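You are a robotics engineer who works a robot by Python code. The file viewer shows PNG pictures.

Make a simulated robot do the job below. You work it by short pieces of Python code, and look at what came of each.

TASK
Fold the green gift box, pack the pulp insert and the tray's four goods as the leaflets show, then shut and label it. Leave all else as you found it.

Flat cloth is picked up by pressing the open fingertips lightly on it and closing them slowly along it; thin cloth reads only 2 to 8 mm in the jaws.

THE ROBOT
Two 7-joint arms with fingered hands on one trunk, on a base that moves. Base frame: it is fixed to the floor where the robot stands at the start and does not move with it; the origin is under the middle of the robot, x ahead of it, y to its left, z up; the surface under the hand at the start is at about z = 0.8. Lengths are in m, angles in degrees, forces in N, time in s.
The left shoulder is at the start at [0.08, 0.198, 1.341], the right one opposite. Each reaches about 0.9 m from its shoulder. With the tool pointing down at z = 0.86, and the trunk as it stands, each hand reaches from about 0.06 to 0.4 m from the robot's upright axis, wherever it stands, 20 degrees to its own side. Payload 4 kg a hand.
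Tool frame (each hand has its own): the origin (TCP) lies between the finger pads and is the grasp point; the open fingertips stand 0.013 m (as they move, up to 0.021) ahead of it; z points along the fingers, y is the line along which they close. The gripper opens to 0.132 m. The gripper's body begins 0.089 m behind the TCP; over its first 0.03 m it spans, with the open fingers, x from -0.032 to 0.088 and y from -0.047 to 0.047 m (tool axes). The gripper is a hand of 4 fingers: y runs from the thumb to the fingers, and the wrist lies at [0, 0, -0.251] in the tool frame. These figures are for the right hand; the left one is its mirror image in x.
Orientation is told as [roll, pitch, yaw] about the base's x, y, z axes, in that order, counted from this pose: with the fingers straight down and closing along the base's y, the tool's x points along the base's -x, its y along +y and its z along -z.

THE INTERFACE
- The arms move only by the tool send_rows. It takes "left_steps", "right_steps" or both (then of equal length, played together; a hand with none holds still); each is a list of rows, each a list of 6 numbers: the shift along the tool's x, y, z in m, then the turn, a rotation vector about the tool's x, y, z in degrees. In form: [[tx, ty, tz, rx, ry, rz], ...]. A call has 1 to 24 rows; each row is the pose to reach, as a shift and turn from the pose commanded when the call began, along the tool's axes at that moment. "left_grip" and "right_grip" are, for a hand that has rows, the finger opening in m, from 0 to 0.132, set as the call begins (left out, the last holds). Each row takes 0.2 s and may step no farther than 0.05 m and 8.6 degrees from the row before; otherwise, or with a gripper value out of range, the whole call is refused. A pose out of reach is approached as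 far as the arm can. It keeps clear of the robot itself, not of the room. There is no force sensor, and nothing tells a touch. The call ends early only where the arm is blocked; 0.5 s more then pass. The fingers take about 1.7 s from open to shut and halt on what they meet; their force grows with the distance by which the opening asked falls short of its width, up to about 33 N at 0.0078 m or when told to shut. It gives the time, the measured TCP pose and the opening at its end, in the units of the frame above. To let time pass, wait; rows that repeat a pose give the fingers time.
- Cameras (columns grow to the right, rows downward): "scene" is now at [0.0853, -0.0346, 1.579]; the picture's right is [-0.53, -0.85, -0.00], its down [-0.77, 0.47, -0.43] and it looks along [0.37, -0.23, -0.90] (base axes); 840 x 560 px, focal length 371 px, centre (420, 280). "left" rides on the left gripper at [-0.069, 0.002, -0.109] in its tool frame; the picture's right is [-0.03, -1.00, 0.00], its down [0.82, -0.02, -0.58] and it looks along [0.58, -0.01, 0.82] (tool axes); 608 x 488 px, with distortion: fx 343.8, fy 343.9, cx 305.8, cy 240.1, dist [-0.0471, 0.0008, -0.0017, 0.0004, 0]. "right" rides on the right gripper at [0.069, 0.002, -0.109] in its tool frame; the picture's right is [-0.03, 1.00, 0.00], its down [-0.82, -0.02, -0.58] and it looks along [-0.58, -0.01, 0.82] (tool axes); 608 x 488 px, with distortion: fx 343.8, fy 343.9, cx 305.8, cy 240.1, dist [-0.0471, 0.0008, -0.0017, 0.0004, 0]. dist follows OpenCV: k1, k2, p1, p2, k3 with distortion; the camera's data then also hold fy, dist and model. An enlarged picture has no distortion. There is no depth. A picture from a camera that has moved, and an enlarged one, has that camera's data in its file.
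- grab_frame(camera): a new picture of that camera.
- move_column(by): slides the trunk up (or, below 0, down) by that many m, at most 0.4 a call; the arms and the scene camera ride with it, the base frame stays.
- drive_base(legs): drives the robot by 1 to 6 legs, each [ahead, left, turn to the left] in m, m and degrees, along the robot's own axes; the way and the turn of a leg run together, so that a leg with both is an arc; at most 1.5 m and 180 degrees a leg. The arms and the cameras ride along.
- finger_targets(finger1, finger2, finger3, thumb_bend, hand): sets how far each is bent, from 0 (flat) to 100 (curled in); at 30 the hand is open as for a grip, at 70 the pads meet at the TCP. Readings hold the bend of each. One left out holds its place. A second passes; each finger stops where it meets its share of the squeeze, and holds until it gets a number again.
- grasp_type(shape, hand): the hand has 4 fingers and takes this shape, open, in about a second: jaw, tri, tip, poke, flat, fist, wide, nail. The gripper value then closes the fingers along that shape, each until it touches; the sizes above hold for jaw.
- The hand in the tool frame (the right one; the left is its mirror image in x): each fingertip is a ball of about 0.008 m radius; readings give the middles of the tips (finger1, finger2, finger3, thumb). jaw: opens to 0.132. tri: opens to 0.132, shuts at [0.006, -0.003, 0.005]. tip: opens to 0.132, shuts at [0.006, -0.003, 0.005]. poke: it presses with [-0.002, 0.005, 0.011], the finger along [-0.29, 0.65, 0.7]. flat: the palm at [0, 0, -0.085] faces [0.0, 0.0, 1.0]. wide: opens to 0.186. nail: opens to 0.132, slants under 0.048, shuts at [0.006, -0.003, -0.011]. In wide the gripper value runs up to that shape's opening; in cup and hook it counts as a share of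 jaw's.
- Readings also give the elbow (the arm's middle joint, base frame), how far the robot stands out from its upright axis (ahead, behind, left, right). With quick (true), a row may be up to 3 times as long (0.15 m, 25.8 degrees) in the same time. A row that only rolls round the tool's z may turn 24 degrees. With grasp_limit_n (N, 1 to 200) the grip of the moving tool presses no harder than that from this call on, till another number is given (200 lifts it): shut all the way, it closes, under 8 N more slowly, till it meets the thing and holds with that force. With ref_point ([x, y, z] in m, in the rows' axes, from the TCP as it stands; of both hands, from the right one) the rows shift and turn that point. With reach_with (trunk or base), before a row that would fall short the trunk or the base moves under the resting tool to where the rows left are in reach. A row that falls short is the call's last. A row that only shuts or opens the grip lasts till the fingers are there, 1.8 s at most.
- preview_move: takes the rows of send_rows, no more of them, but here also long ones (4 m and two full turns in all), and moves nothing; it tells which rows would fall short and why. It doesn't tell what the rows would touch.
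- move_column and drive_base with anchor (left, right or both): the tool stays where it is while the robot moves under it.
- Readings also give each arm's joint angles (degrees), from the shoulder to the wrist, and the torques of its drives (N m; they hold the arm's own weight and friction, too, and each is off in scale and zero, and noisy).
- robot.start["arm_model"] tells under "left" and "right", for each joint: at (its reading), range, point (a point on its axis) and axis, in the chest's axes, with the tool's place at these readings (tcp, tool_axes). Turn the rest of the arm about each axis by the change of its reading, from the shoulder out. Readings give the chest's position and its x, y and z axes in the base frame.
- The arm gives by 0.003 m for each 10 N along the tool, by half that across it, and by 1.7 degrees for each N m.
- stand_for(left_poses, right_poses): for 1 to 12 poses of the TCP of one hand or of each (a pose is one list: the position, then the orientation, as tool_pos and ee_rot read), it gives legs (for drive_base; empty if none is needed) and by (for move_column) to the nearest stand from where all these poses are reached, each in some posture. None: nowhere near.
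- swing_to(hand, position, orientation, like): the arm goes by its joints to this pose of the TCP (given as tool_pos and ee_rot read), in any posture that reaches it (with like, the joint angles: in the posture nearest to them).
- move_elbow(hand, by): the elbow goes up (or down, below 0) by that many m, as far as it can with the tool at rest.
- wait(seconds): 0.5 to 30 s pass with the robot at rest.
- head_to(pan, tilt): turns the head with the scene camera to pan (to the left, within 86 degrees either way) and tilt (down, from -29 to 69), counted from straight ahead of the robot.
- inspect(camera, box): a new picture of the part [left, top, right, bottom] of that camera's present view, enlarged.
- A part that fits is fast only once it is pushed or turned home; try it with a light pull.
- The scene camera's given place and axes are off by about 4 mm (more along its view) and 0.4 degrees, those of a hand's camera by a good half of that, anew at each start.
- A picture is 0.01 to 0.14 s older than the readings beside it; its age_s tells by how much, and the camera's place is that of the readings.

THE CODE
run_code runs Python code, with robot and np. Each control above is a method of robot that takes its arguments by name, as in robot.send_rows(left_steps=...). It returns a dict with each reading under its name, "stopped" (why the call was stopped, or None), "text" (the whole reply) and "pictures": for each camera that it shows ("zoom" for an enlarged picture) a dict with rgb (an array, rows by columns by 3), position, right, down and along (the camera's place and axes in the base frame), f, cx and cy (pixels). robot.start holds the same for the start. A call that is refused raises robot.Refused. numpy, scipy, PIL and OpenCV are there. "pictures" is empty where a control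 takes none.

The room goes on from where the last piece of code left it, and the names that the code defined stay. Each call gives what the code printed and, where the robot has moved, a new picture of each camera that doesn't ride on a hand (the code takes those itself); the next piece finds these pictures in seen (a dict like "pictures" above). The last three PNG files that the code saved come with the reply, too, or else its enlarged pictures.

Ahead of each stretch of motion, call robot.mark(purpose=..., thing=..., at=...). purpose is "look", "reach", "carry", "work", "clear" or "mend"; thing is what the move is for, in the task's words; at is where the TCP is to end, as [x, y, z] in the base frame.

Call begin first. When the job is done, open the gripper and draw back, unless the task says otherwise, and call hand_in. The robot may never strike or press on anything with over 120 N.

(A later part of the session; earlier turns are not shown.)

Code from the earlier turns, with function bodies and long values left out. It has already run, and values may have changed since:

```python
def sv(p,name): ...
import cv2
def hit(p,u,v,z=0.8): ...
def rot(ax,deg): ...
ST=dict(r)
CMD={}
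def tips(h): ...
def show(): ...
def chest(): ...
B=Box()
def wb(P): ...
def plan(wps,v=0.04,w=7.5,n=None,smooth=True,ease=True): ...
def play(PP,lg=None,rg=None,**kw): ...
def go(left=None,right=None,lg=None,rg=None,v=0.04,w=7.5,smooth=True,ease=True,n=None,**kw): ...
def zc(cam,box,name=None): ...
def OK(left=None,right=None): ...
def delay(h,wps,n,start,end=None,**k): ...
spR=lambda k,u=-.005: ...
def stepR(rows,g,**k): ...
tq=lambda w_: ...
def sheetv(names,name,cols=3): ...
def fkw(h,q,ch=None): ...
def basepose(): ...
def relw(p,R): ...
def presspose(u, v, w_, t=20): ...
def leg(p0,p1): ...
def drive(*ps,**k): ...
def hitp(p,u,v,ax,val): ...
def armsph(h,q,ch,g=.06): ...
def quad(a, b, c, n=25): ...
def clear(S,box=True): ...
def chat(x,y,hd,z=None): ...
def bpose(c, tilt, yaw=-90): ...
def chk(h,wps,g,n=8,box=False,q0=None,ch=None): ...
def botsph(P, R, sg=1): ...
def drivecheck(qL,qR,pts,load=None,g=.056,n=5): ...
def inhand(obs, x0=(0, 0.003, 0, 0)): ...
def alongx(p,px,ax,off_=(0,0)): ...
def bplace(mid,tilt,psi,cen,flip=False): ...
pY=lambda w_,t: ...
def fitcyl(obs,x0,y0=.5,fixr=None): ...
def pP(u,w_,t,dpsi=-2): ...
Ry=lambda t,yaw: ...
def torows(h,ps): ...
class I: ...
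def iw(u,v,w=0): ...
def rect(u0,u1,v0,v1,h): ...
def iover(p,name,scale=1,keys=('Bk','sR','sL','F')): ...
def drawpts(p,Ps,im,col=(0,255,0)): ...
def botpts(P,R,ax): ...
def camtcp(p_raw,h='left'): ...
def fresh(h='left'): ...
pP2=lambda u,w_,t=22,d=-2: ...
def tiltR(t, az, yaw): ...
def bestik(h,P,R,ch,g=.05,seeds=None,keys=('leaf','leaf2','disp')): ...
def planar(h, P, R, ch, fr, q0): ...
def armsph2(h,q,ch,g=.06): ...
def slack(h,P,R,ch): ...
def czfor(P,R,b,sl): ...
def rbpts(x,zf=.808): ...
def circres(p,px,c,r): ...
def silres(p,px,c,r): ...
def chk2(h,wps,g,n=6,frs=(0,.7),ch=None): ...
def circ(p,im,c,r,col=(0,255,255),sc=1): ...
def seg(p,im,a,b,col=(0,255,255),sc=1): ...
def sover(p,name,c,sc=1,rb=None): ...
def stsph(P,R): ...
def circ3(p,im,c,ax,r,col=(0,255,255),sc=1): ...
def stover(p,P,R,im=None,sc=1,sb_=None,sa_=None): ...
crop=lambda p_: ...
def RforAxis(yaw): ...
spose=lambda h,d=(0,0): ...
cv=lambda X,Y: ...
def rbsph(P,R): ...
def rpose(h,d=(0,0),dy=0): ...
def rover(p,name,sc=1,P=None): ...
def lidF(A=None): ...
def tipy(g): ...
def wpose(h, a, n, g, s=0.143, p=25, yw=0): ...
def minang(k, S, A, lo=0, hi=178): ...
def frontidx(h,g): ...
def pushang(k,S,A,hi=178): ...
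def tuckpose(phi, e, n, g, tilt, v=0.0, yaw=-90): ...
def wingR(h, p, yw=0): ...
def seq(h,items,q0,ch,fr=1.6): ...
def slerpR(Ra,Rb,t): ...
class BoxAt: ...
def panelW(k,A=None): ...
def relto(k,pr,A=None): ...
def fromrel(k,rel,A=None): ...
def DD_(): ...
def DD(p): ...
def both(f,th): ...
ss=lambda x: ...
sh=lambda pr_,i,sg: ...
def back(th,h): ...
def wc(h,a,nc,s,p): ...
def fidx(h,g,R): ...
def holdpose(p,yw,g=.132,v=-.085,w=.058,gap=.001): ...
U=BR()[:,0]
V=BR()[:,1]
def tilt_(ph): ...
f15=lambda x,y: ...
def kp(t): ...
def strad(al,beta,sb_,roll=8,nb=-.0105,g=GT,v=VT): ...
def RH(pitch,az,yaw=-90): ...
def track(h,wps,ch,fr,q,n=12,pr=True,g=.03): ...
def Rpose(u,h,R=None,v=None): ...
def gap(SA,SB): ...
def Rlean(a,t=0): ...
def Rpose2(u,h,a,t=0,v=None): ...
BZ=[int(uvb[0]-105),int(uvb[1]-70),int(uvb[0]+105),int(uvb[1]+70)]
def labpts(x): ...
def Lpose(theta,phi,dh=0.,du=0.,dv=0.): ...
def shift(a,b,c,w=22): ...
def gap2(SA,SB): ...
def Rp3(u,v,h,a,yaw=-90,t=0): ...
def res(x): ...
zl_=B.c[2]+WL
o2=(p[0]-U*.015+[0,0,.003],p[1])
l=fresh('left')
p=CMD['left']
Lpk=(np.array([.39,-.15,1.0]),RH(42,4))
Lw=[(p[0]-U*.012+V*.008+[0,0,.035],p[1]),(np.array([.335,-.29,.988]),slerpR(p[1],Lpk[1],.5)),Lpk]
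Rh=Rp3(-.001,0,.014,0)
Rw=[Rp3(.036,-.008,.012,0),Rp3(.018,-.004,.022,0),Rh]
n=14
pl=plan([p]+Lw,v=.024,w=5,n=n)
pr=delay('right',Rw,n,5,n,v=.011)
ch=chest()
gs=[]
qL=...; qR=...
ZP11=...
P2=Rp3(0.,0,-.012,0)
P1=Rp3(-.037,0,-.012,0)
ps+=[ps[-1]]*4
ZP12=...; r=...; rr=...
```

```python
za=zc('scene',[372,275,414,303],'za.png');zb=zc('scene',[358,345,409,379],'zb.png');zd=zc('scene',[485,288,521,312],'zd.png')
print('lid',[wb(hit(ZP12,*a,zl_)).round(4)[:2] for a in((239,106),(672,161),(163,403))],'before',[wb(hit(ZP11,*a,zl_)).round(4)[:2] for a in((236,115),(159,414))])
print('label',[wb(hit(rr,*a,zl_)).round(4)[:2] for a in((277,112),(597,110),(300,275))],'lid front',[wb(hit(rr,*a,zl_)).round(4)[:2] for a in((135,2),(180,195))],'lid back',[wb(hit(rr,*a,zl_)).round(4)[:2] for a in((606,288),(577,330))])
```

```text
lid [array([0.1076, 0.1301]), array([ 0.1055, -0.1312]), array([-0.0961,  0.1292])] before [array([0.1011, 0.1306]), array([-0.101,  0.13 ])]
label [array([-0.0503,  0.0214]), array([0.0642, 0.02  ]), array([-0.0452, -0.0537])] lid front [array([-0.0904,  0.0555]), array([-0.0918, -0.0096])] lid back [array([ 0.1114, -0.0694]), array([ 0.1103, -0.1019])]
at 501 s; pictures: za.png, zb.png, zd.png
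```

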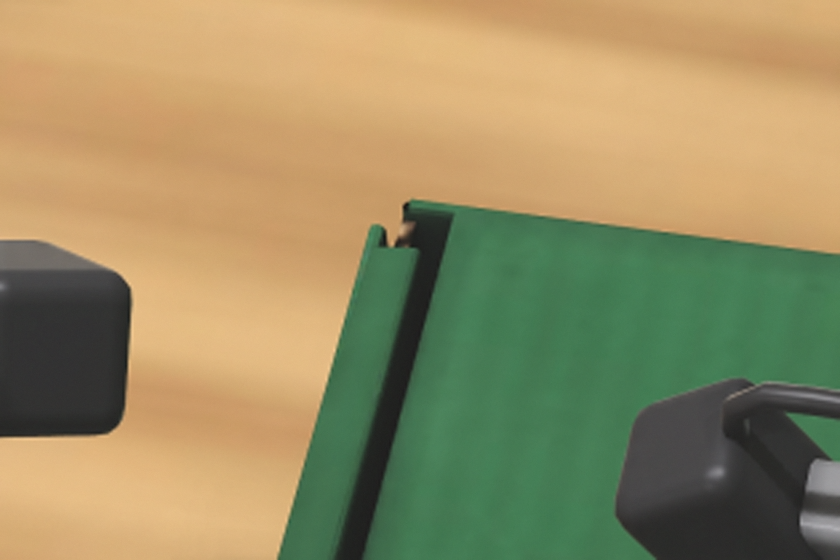

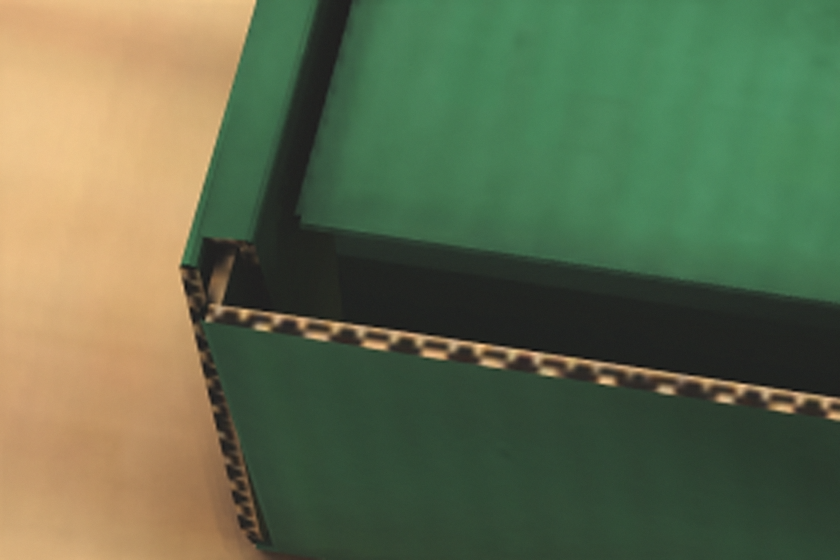

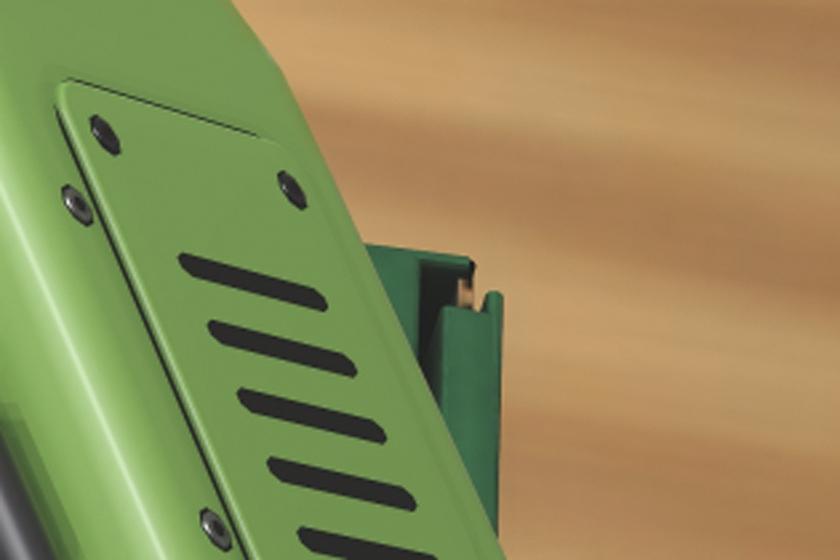

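```python
p=CMD['right'];d1=(p[0]-U*.010+[0,0,.003],p[1])
robot.mark(purpose='mend',thing='gift box lid',at=d1[0].round(3).tolist())
r=go(right=[d1],v=.003)
rr=fresh('right');sv(rr,'r.png');print(ST['right_joint torques'],np.array([wb(t) for t in tips('right')]).round(4));show()
ZP13=zc('scene',BZ,'z.png');zb=zc('scene',[358,345,409,379],'zb.png')
for c in((155,482),(222,120),(150,415),(30,80)): print(c,shift(ZP12,ZP13,c,16))
```

```text
[-2.13, 4.47, 4.48, -0.12, 1.07, -0.2, -0.14] [[-0.0314  0.001   0.0912]
 [-0.0319 -0.0351  0.0921]
 [-0.057  -0.035   0.0919]
 [-0.0569  0.001   0.0917]]
left [ 0.3883 -0.1498  0.9995] [47.8, -0.2, -85.9] grip 0.0977 err [-0.0017  0.0002 -0.0005] q [11.8, -32.8, 60.1, 90.8, 30.2, -83.7, 17.4]
right [ 0.3388 -0.3803  0.8996] [np.float64(0.8695600758346586), np.float64(0.09891594048312766), np.float64(-87.40934224082633)] grip 0.0058 err [0.0013 0.0025 0.0099] q [-28.9, 6.2, 60.0, 34.7, 43.0, -124.2, 69.4]
base [-0.176, -0.4222, -0.4] chest [-0.1752, -0.4194, 1.3296] stopped None t 502.9
(155, 482) (np.float64(-0.125), np.float64(1.5))
(222, 120) (np.float64(-0.125), np.float64(1.25))
(150, 415) (np.float64(-0.125), np.float64(1.75))
(30, 80) (np.float64(-0.625), np.float64(0.0))
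at 503 s; pictures: scene, r.png, z.png, zb.png
```

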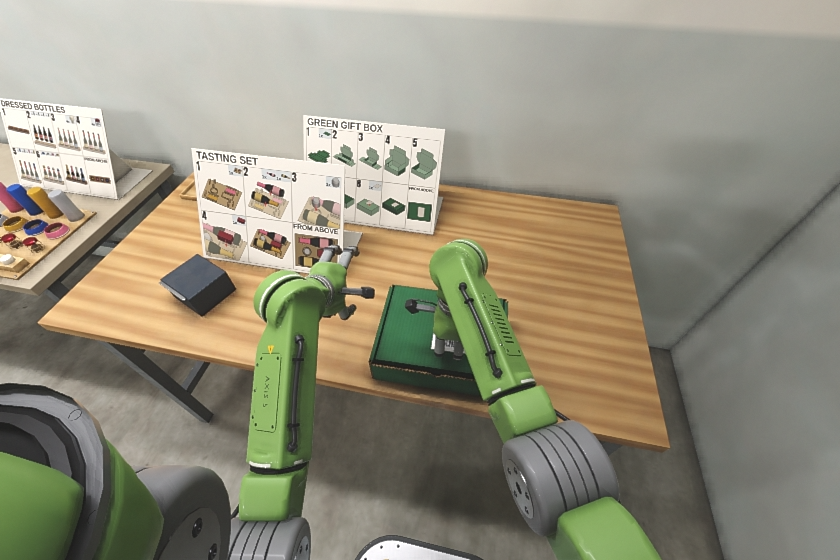

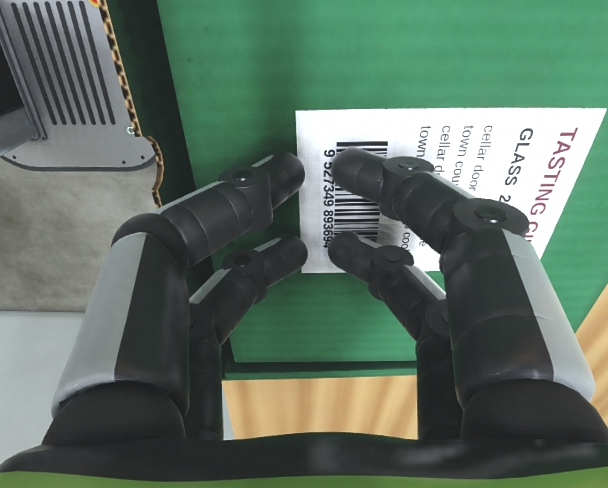

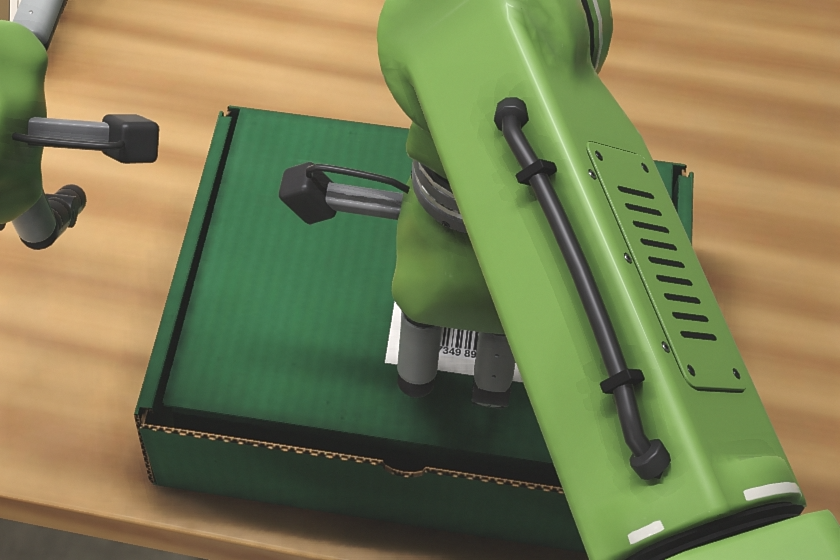

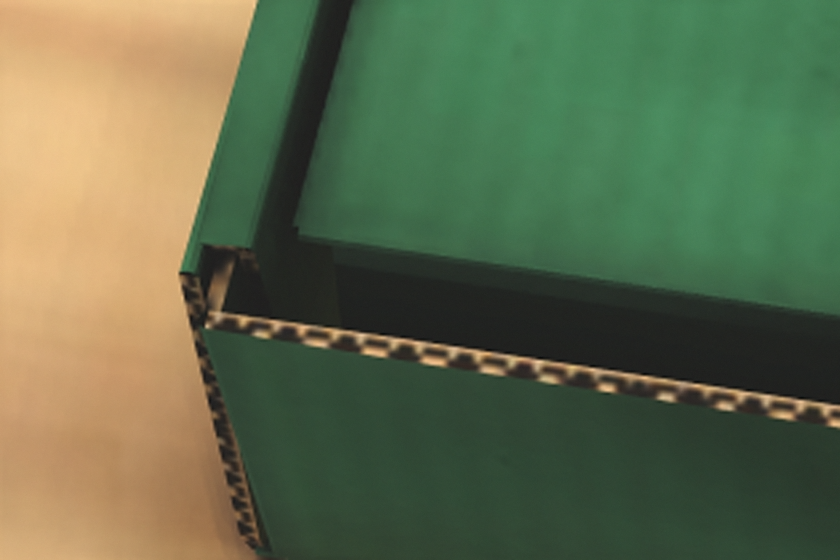

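```python
u1=Rp3(-.035,-.004,.04,0)
robot.mark(purpose='clear',thing='label',at=u1[0].round(3).tolist())
r=go(right=[Rp3(-.045,0,.01,0),u1],v=.014)
rr=fresh('right');sv(rr,'r.png');show()
ZP14=zc('scene',BZ,'z.png');zb=zc('scene',[358,345,409,379],'zb.png')
print('lid',[wb(hit(ZP14,*a,zl_)).round(4)[:2] for a in((239,106),(163,403))])
```

```text
left [ 0.3888 -0.1496  0.9993] [47.8, -0.2, -85.9] grip 0.0977 err [-0.0012  0.0004 -0.0007] q [11.8, -33.4, 61.1, 90.4, 30.1, -83.6, 17.3]
right [ 0.3481 -0.3835  0.9392] [np.float64(-0.14827085742015336), np.float64(-0.050783512025120825), np.float64(-87.30503740989401)] grip 0.0051 err [-0.0016  0.0027  0.0005] q [-28.0, 9.4, 63.5, 32.0, 48.5, -132.3, 73.6]
base [-0.1761, -0.4223, -0.4] chest [-0.1742, -0.4199, 1.3284] stopped None t 504.2
lid [array([0.1076, 0.1301]), array([-0.095 ,  0.1293])]
at 504 s; pictures: scene, r.png, z.png, zb.png
```

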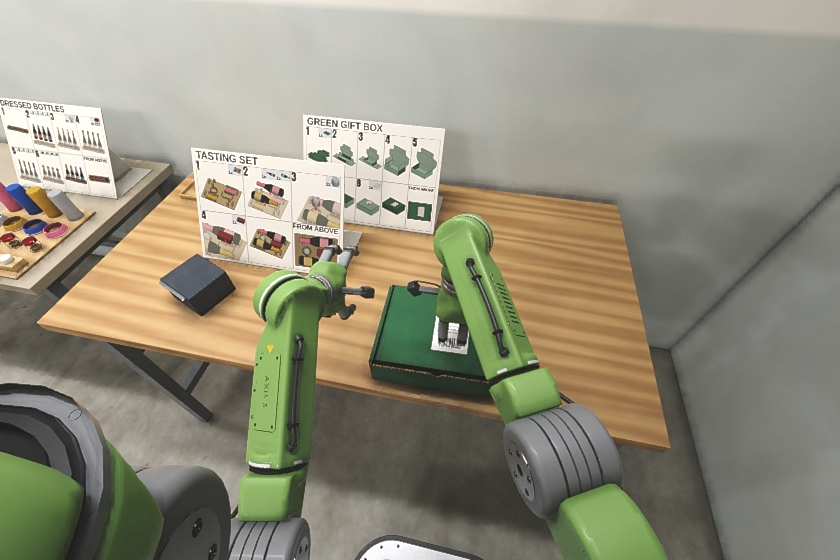

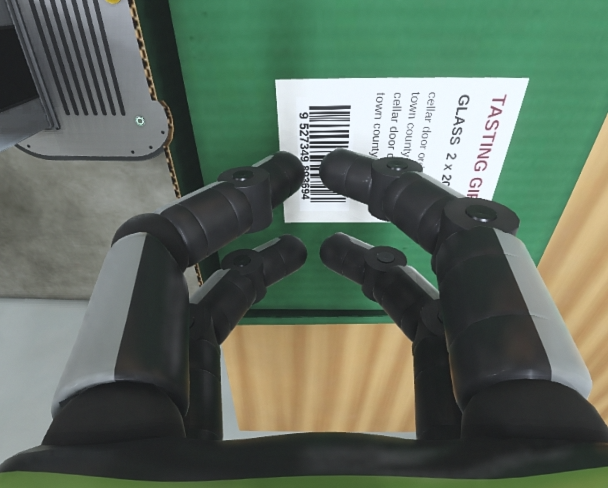

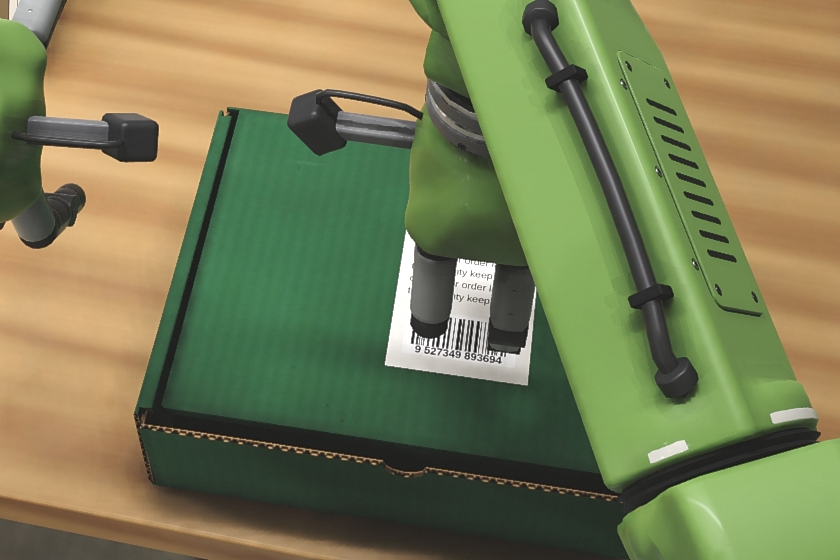

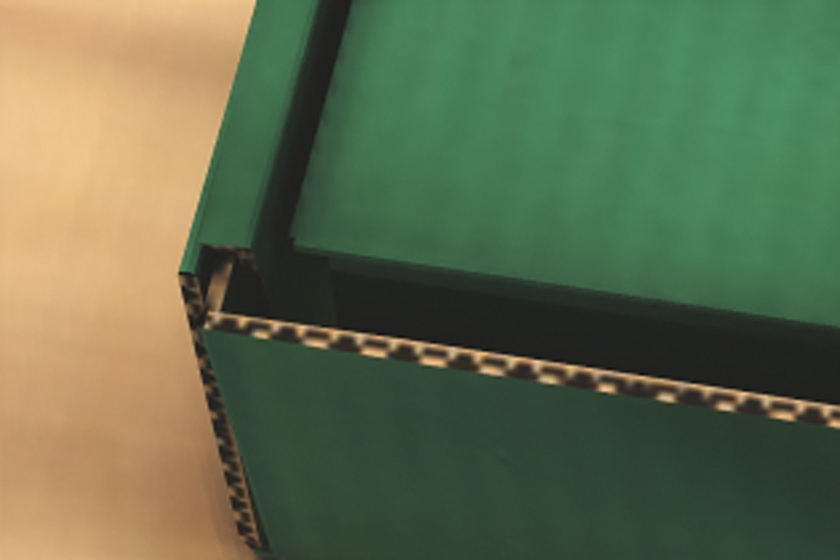

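```python
za=zc('right',[255,55,405,175],'za.png');zd=zc('right',[405,55,555,175],'zd.png');ze=zc('right',[260,170,400,282],'ze.png')
print('label',[wb(hit(rr,*a,zl_-.001)).round(4)[:2] for a in((275,79),(528,78),(284,222))],'lid front',[wb(hit(rr,*a,zl_-.002)).round(4)[:2] for a in((169,2),(197,190))],'lid back',[wb(hit(rr,*a,zl_)).round(4)[:2] for a in((606,118),(540,262))])
```

```text
label [array([-0.0535,  0.0216]), array([0.0599, 0.0203]), array([-0.0541, -0.0534])] lid front [array([-0.0944,  0.0521]), array([-0.0998, -0.0326])] lid back [array([0.1042, 0.0027]), array([ 0.1036, -0.0861])]
at 504 s; pictures: za.png, zd.png, ze.png
```

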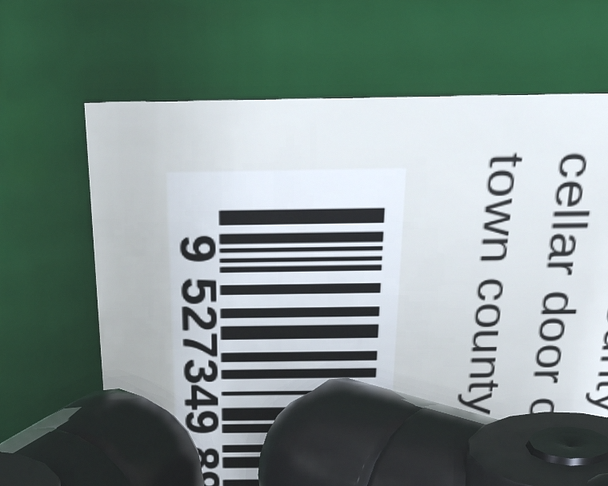

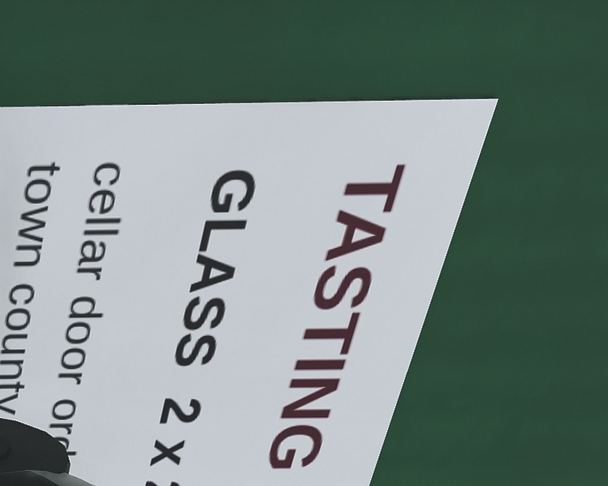

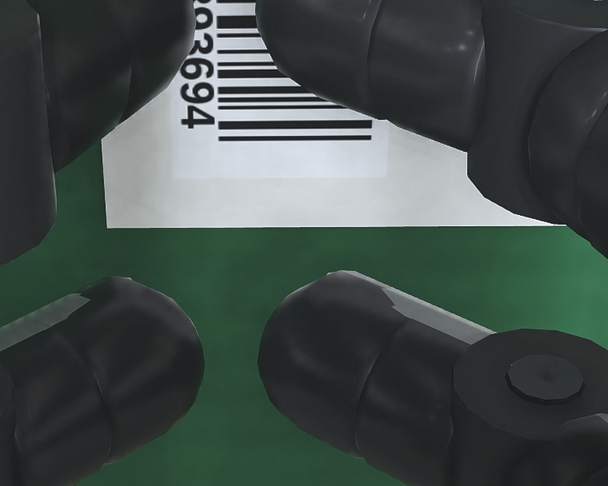

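```python
Rf=(np.array([.36,-.66,1.04]),rot('x',14)@Ry(22,-87.3));pr_=CMD['right']
Rw=[(pr_[0]+[.005,-.04,.055],slerpR(pr_[1],Rf[1],.25)),Rf]
Lf=(np.array([.37,-.09,1.05]),RH(46,6))
chk2('right',Rw,.1,n=4);chk2('left',[Lf],.13,n=2)
if OK(left=[Lf],right=Rw):
    robot.mark(purpose='clear',thing='gift box',at=Rf[0].round(3).tolist())
    r=go(left=[Lf],right=Rw,lg=.132,rg=.132,v=.035,w=5);show()
    ZF=zc('scene',BZ,'z.png');zo=zc('scene',[130,130,470,330],'z2.png')
```

```text
[ 0.35  -0.386  0.939] slack 0.123  | e0.001 0.349 0.369 | e0.000 0.349 0.370 [ -28.   17.   40.   57.   61. -148.   85.]
[ 0.355 -0.431  0.996] slack 0.179  | e0.002 0.401 0.401 | e0.000 0.402 0.402 [ -22.    9.   48.   68.   75. -163.   94.]
[ 0.357 -0.492  1.019] slack 0.224  | e0.002 0.461 0.434 | e0.000 0.462 0.435 [ -13.    1.   53.   76.   78. -163.   88.]
[ 0.359 -0.568  1.034] slack 0.257  | e0.002 0.535 0.480 | e0.000 0.535 0.480 [  -1.   -5.   57.   82.   79. -157.   75.]
[ 0.36 -0.66  1.04] slack 0.265  | e0.002 0.623 0.541 | e0.000 0.623 0.542 [  15.   -8.   58.   83.   82. -150.   58.]
[ 0.39 -0.15  1.  ] slack 0.302  | e0.000 0.215 0.374 | e0.000 0.215 0.374 [ 11. -34.  62.  89.  29. -83.  17.]
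[ 0.38  -0.12   1.025] slack 0.313  | e0.000 0.226 0.390 | e0.000 0.226 0.390 [ 16. -31.  64.  91.  36. -93.  18.]
[ 0.37 -0.09  1.05] slack 0.318  | e0.000 0.242 0.407 | e0.000 0.242 0.407 [  21.  -27.   64.   92.   43. -104.   21.]
every row is in reach
left [ 0.3702 -0.089   1.0477] [44.3, -0.2, -84.0] grip 0.1314 err [ 0.0002  0.001  -0.0023] q [22.2, -31.8, 70.8, 87.2, 42.1, -100.2, 18.2]
right [ 0.3599 -0.6587  1.0409] [22.5, 12.7, -87.2] grip 0.1319 err [-0.0001  0.0013  0.0009] q [14.4, -23.0, 85.6, 60.9, 66.1, -130.9, 40.4]
base [-0.1761, -0.4223, -0.4] chest [-0.1752, -0.4218, 1.3278] stopped None t 507.3
at 507 s; pictures: scene, z.png, z2.png
```

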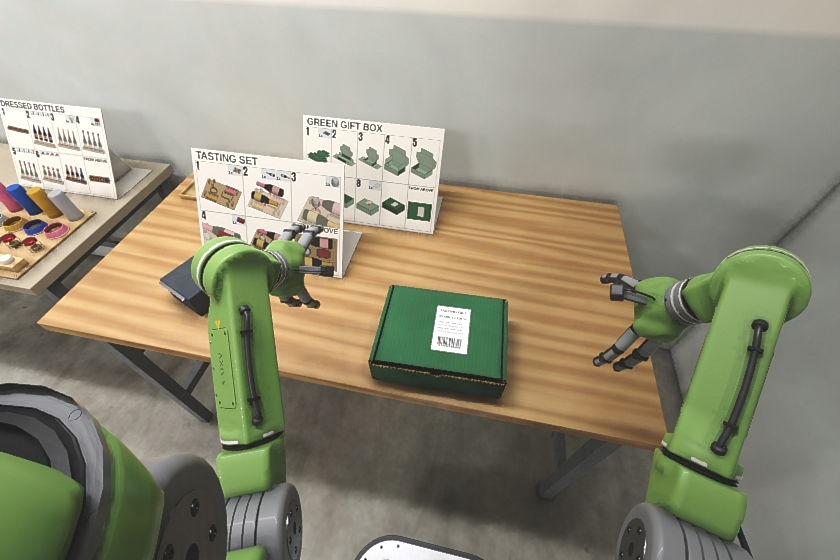

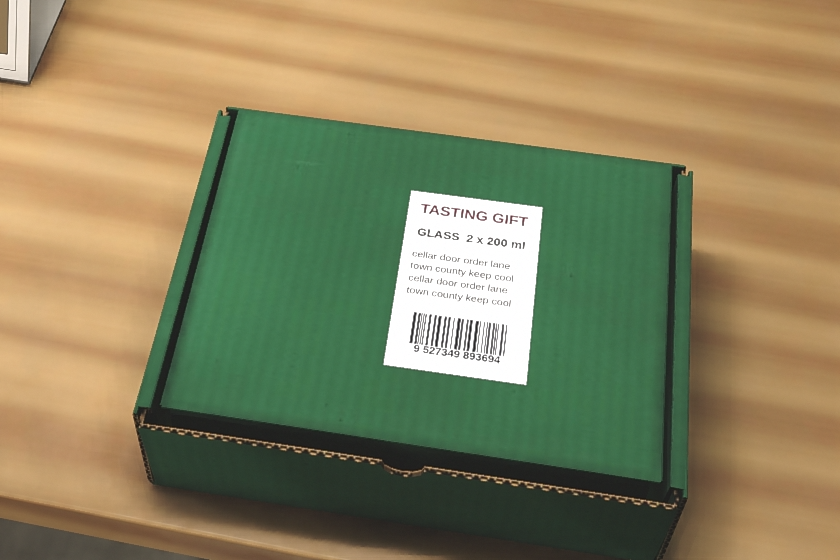

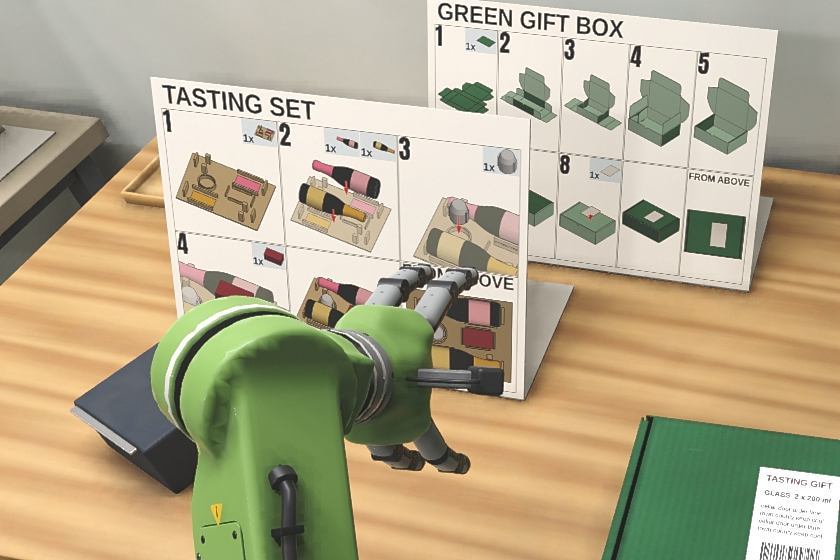

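```python
lc=[(237,110),(672,164),(662,482),(161,408)]
Hm=cv2.getPerspectiveTransform(np.float32(lc),np.float32([(.102,.1305),(.102,-.1305),(-.1,-.1305),(-.1,.1305)]))
q=cv2.perspectiveTransform(np.float32([[(411,190),(543,207),(527,385),(383,365)]]),Hm)[0];print(q.round(4),q.mean(0).round(4),'turn',np.degrees(np.arctan2(*((q[0]+q[1]-q[2]-q[3])[::-1]))).round(1))
for w_ in(.078,.081,.084):
    c=[wb(hit(ZF,*a,B.c[2]+w_)) for a in lc];print(w_,'back',c[0].round(4),'width %.4f'%(c[0][1]-c[1][1]),'front',c[3].round(4),'width %.4f'%(c[3][1]-c[2][1]))
za=zc('scene',[358,345,409,379],'za.png');zb=zc('scene',[470,365,521,399],'zb.png');zd=zc('scene',[480,285,522,313],'zd.png')
```

```text
[[ 0.0596  0.0185]
 [ 0.0596 -0.0581]
 [-0.056  -0.0585]
 [-0.0563  0.0186]] [ 0.0017 -0.0199] turn 0.1
0.078 back [0.1083 0.1311 0.078 ] width 0.2630 front [-0.0957  0.13    0.078 ] width 0.2596
0.081 back [0.1059 0.1304 0.081 ] width 0.2619 front [-0.0972  0.1294  0.081 ] width 0.2585
0.084 back [0.1035 0.1298 0.084 ] width 0.2607 front [-0.0988  0.1287  0.084 ] width 0.2574
at 507 s; pictures: za.png, zb.png, zd.png
```

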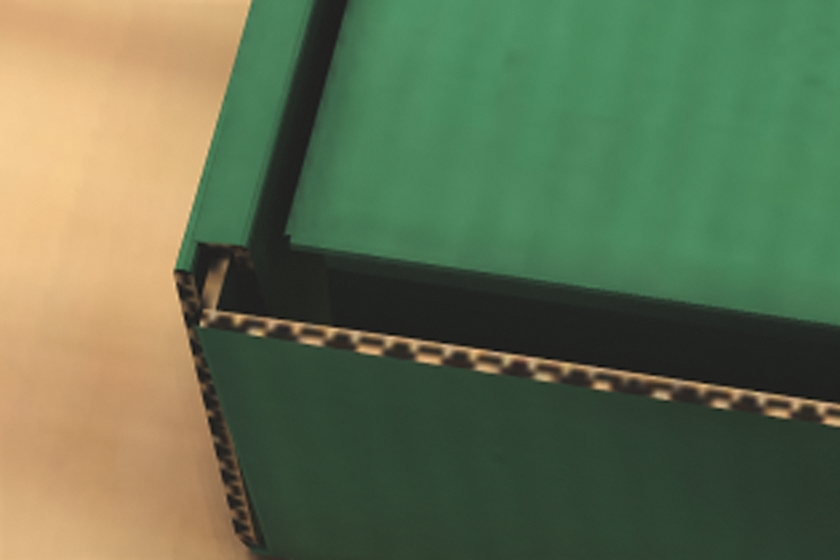

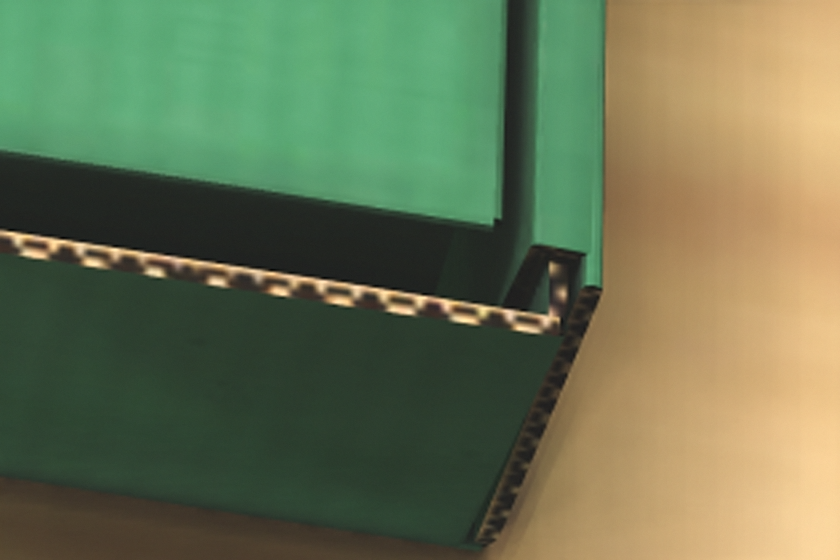

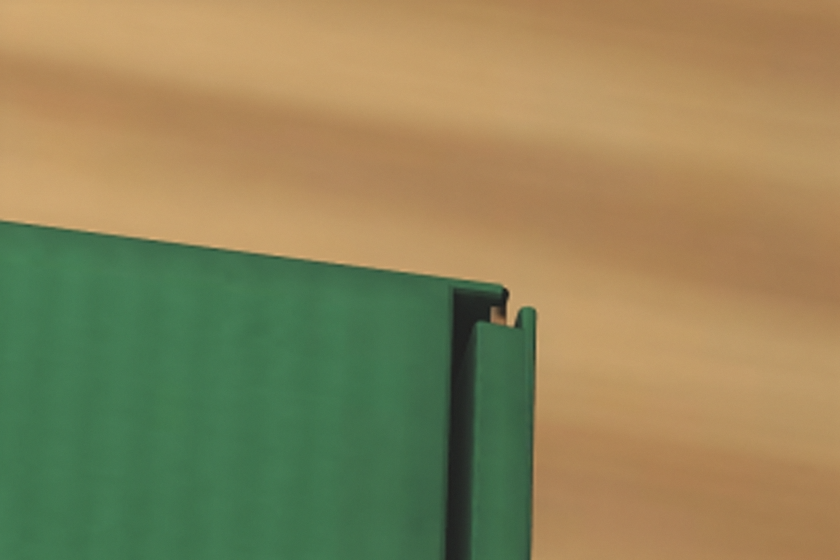

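Request:
hand_in()

```text
Handed in.
```

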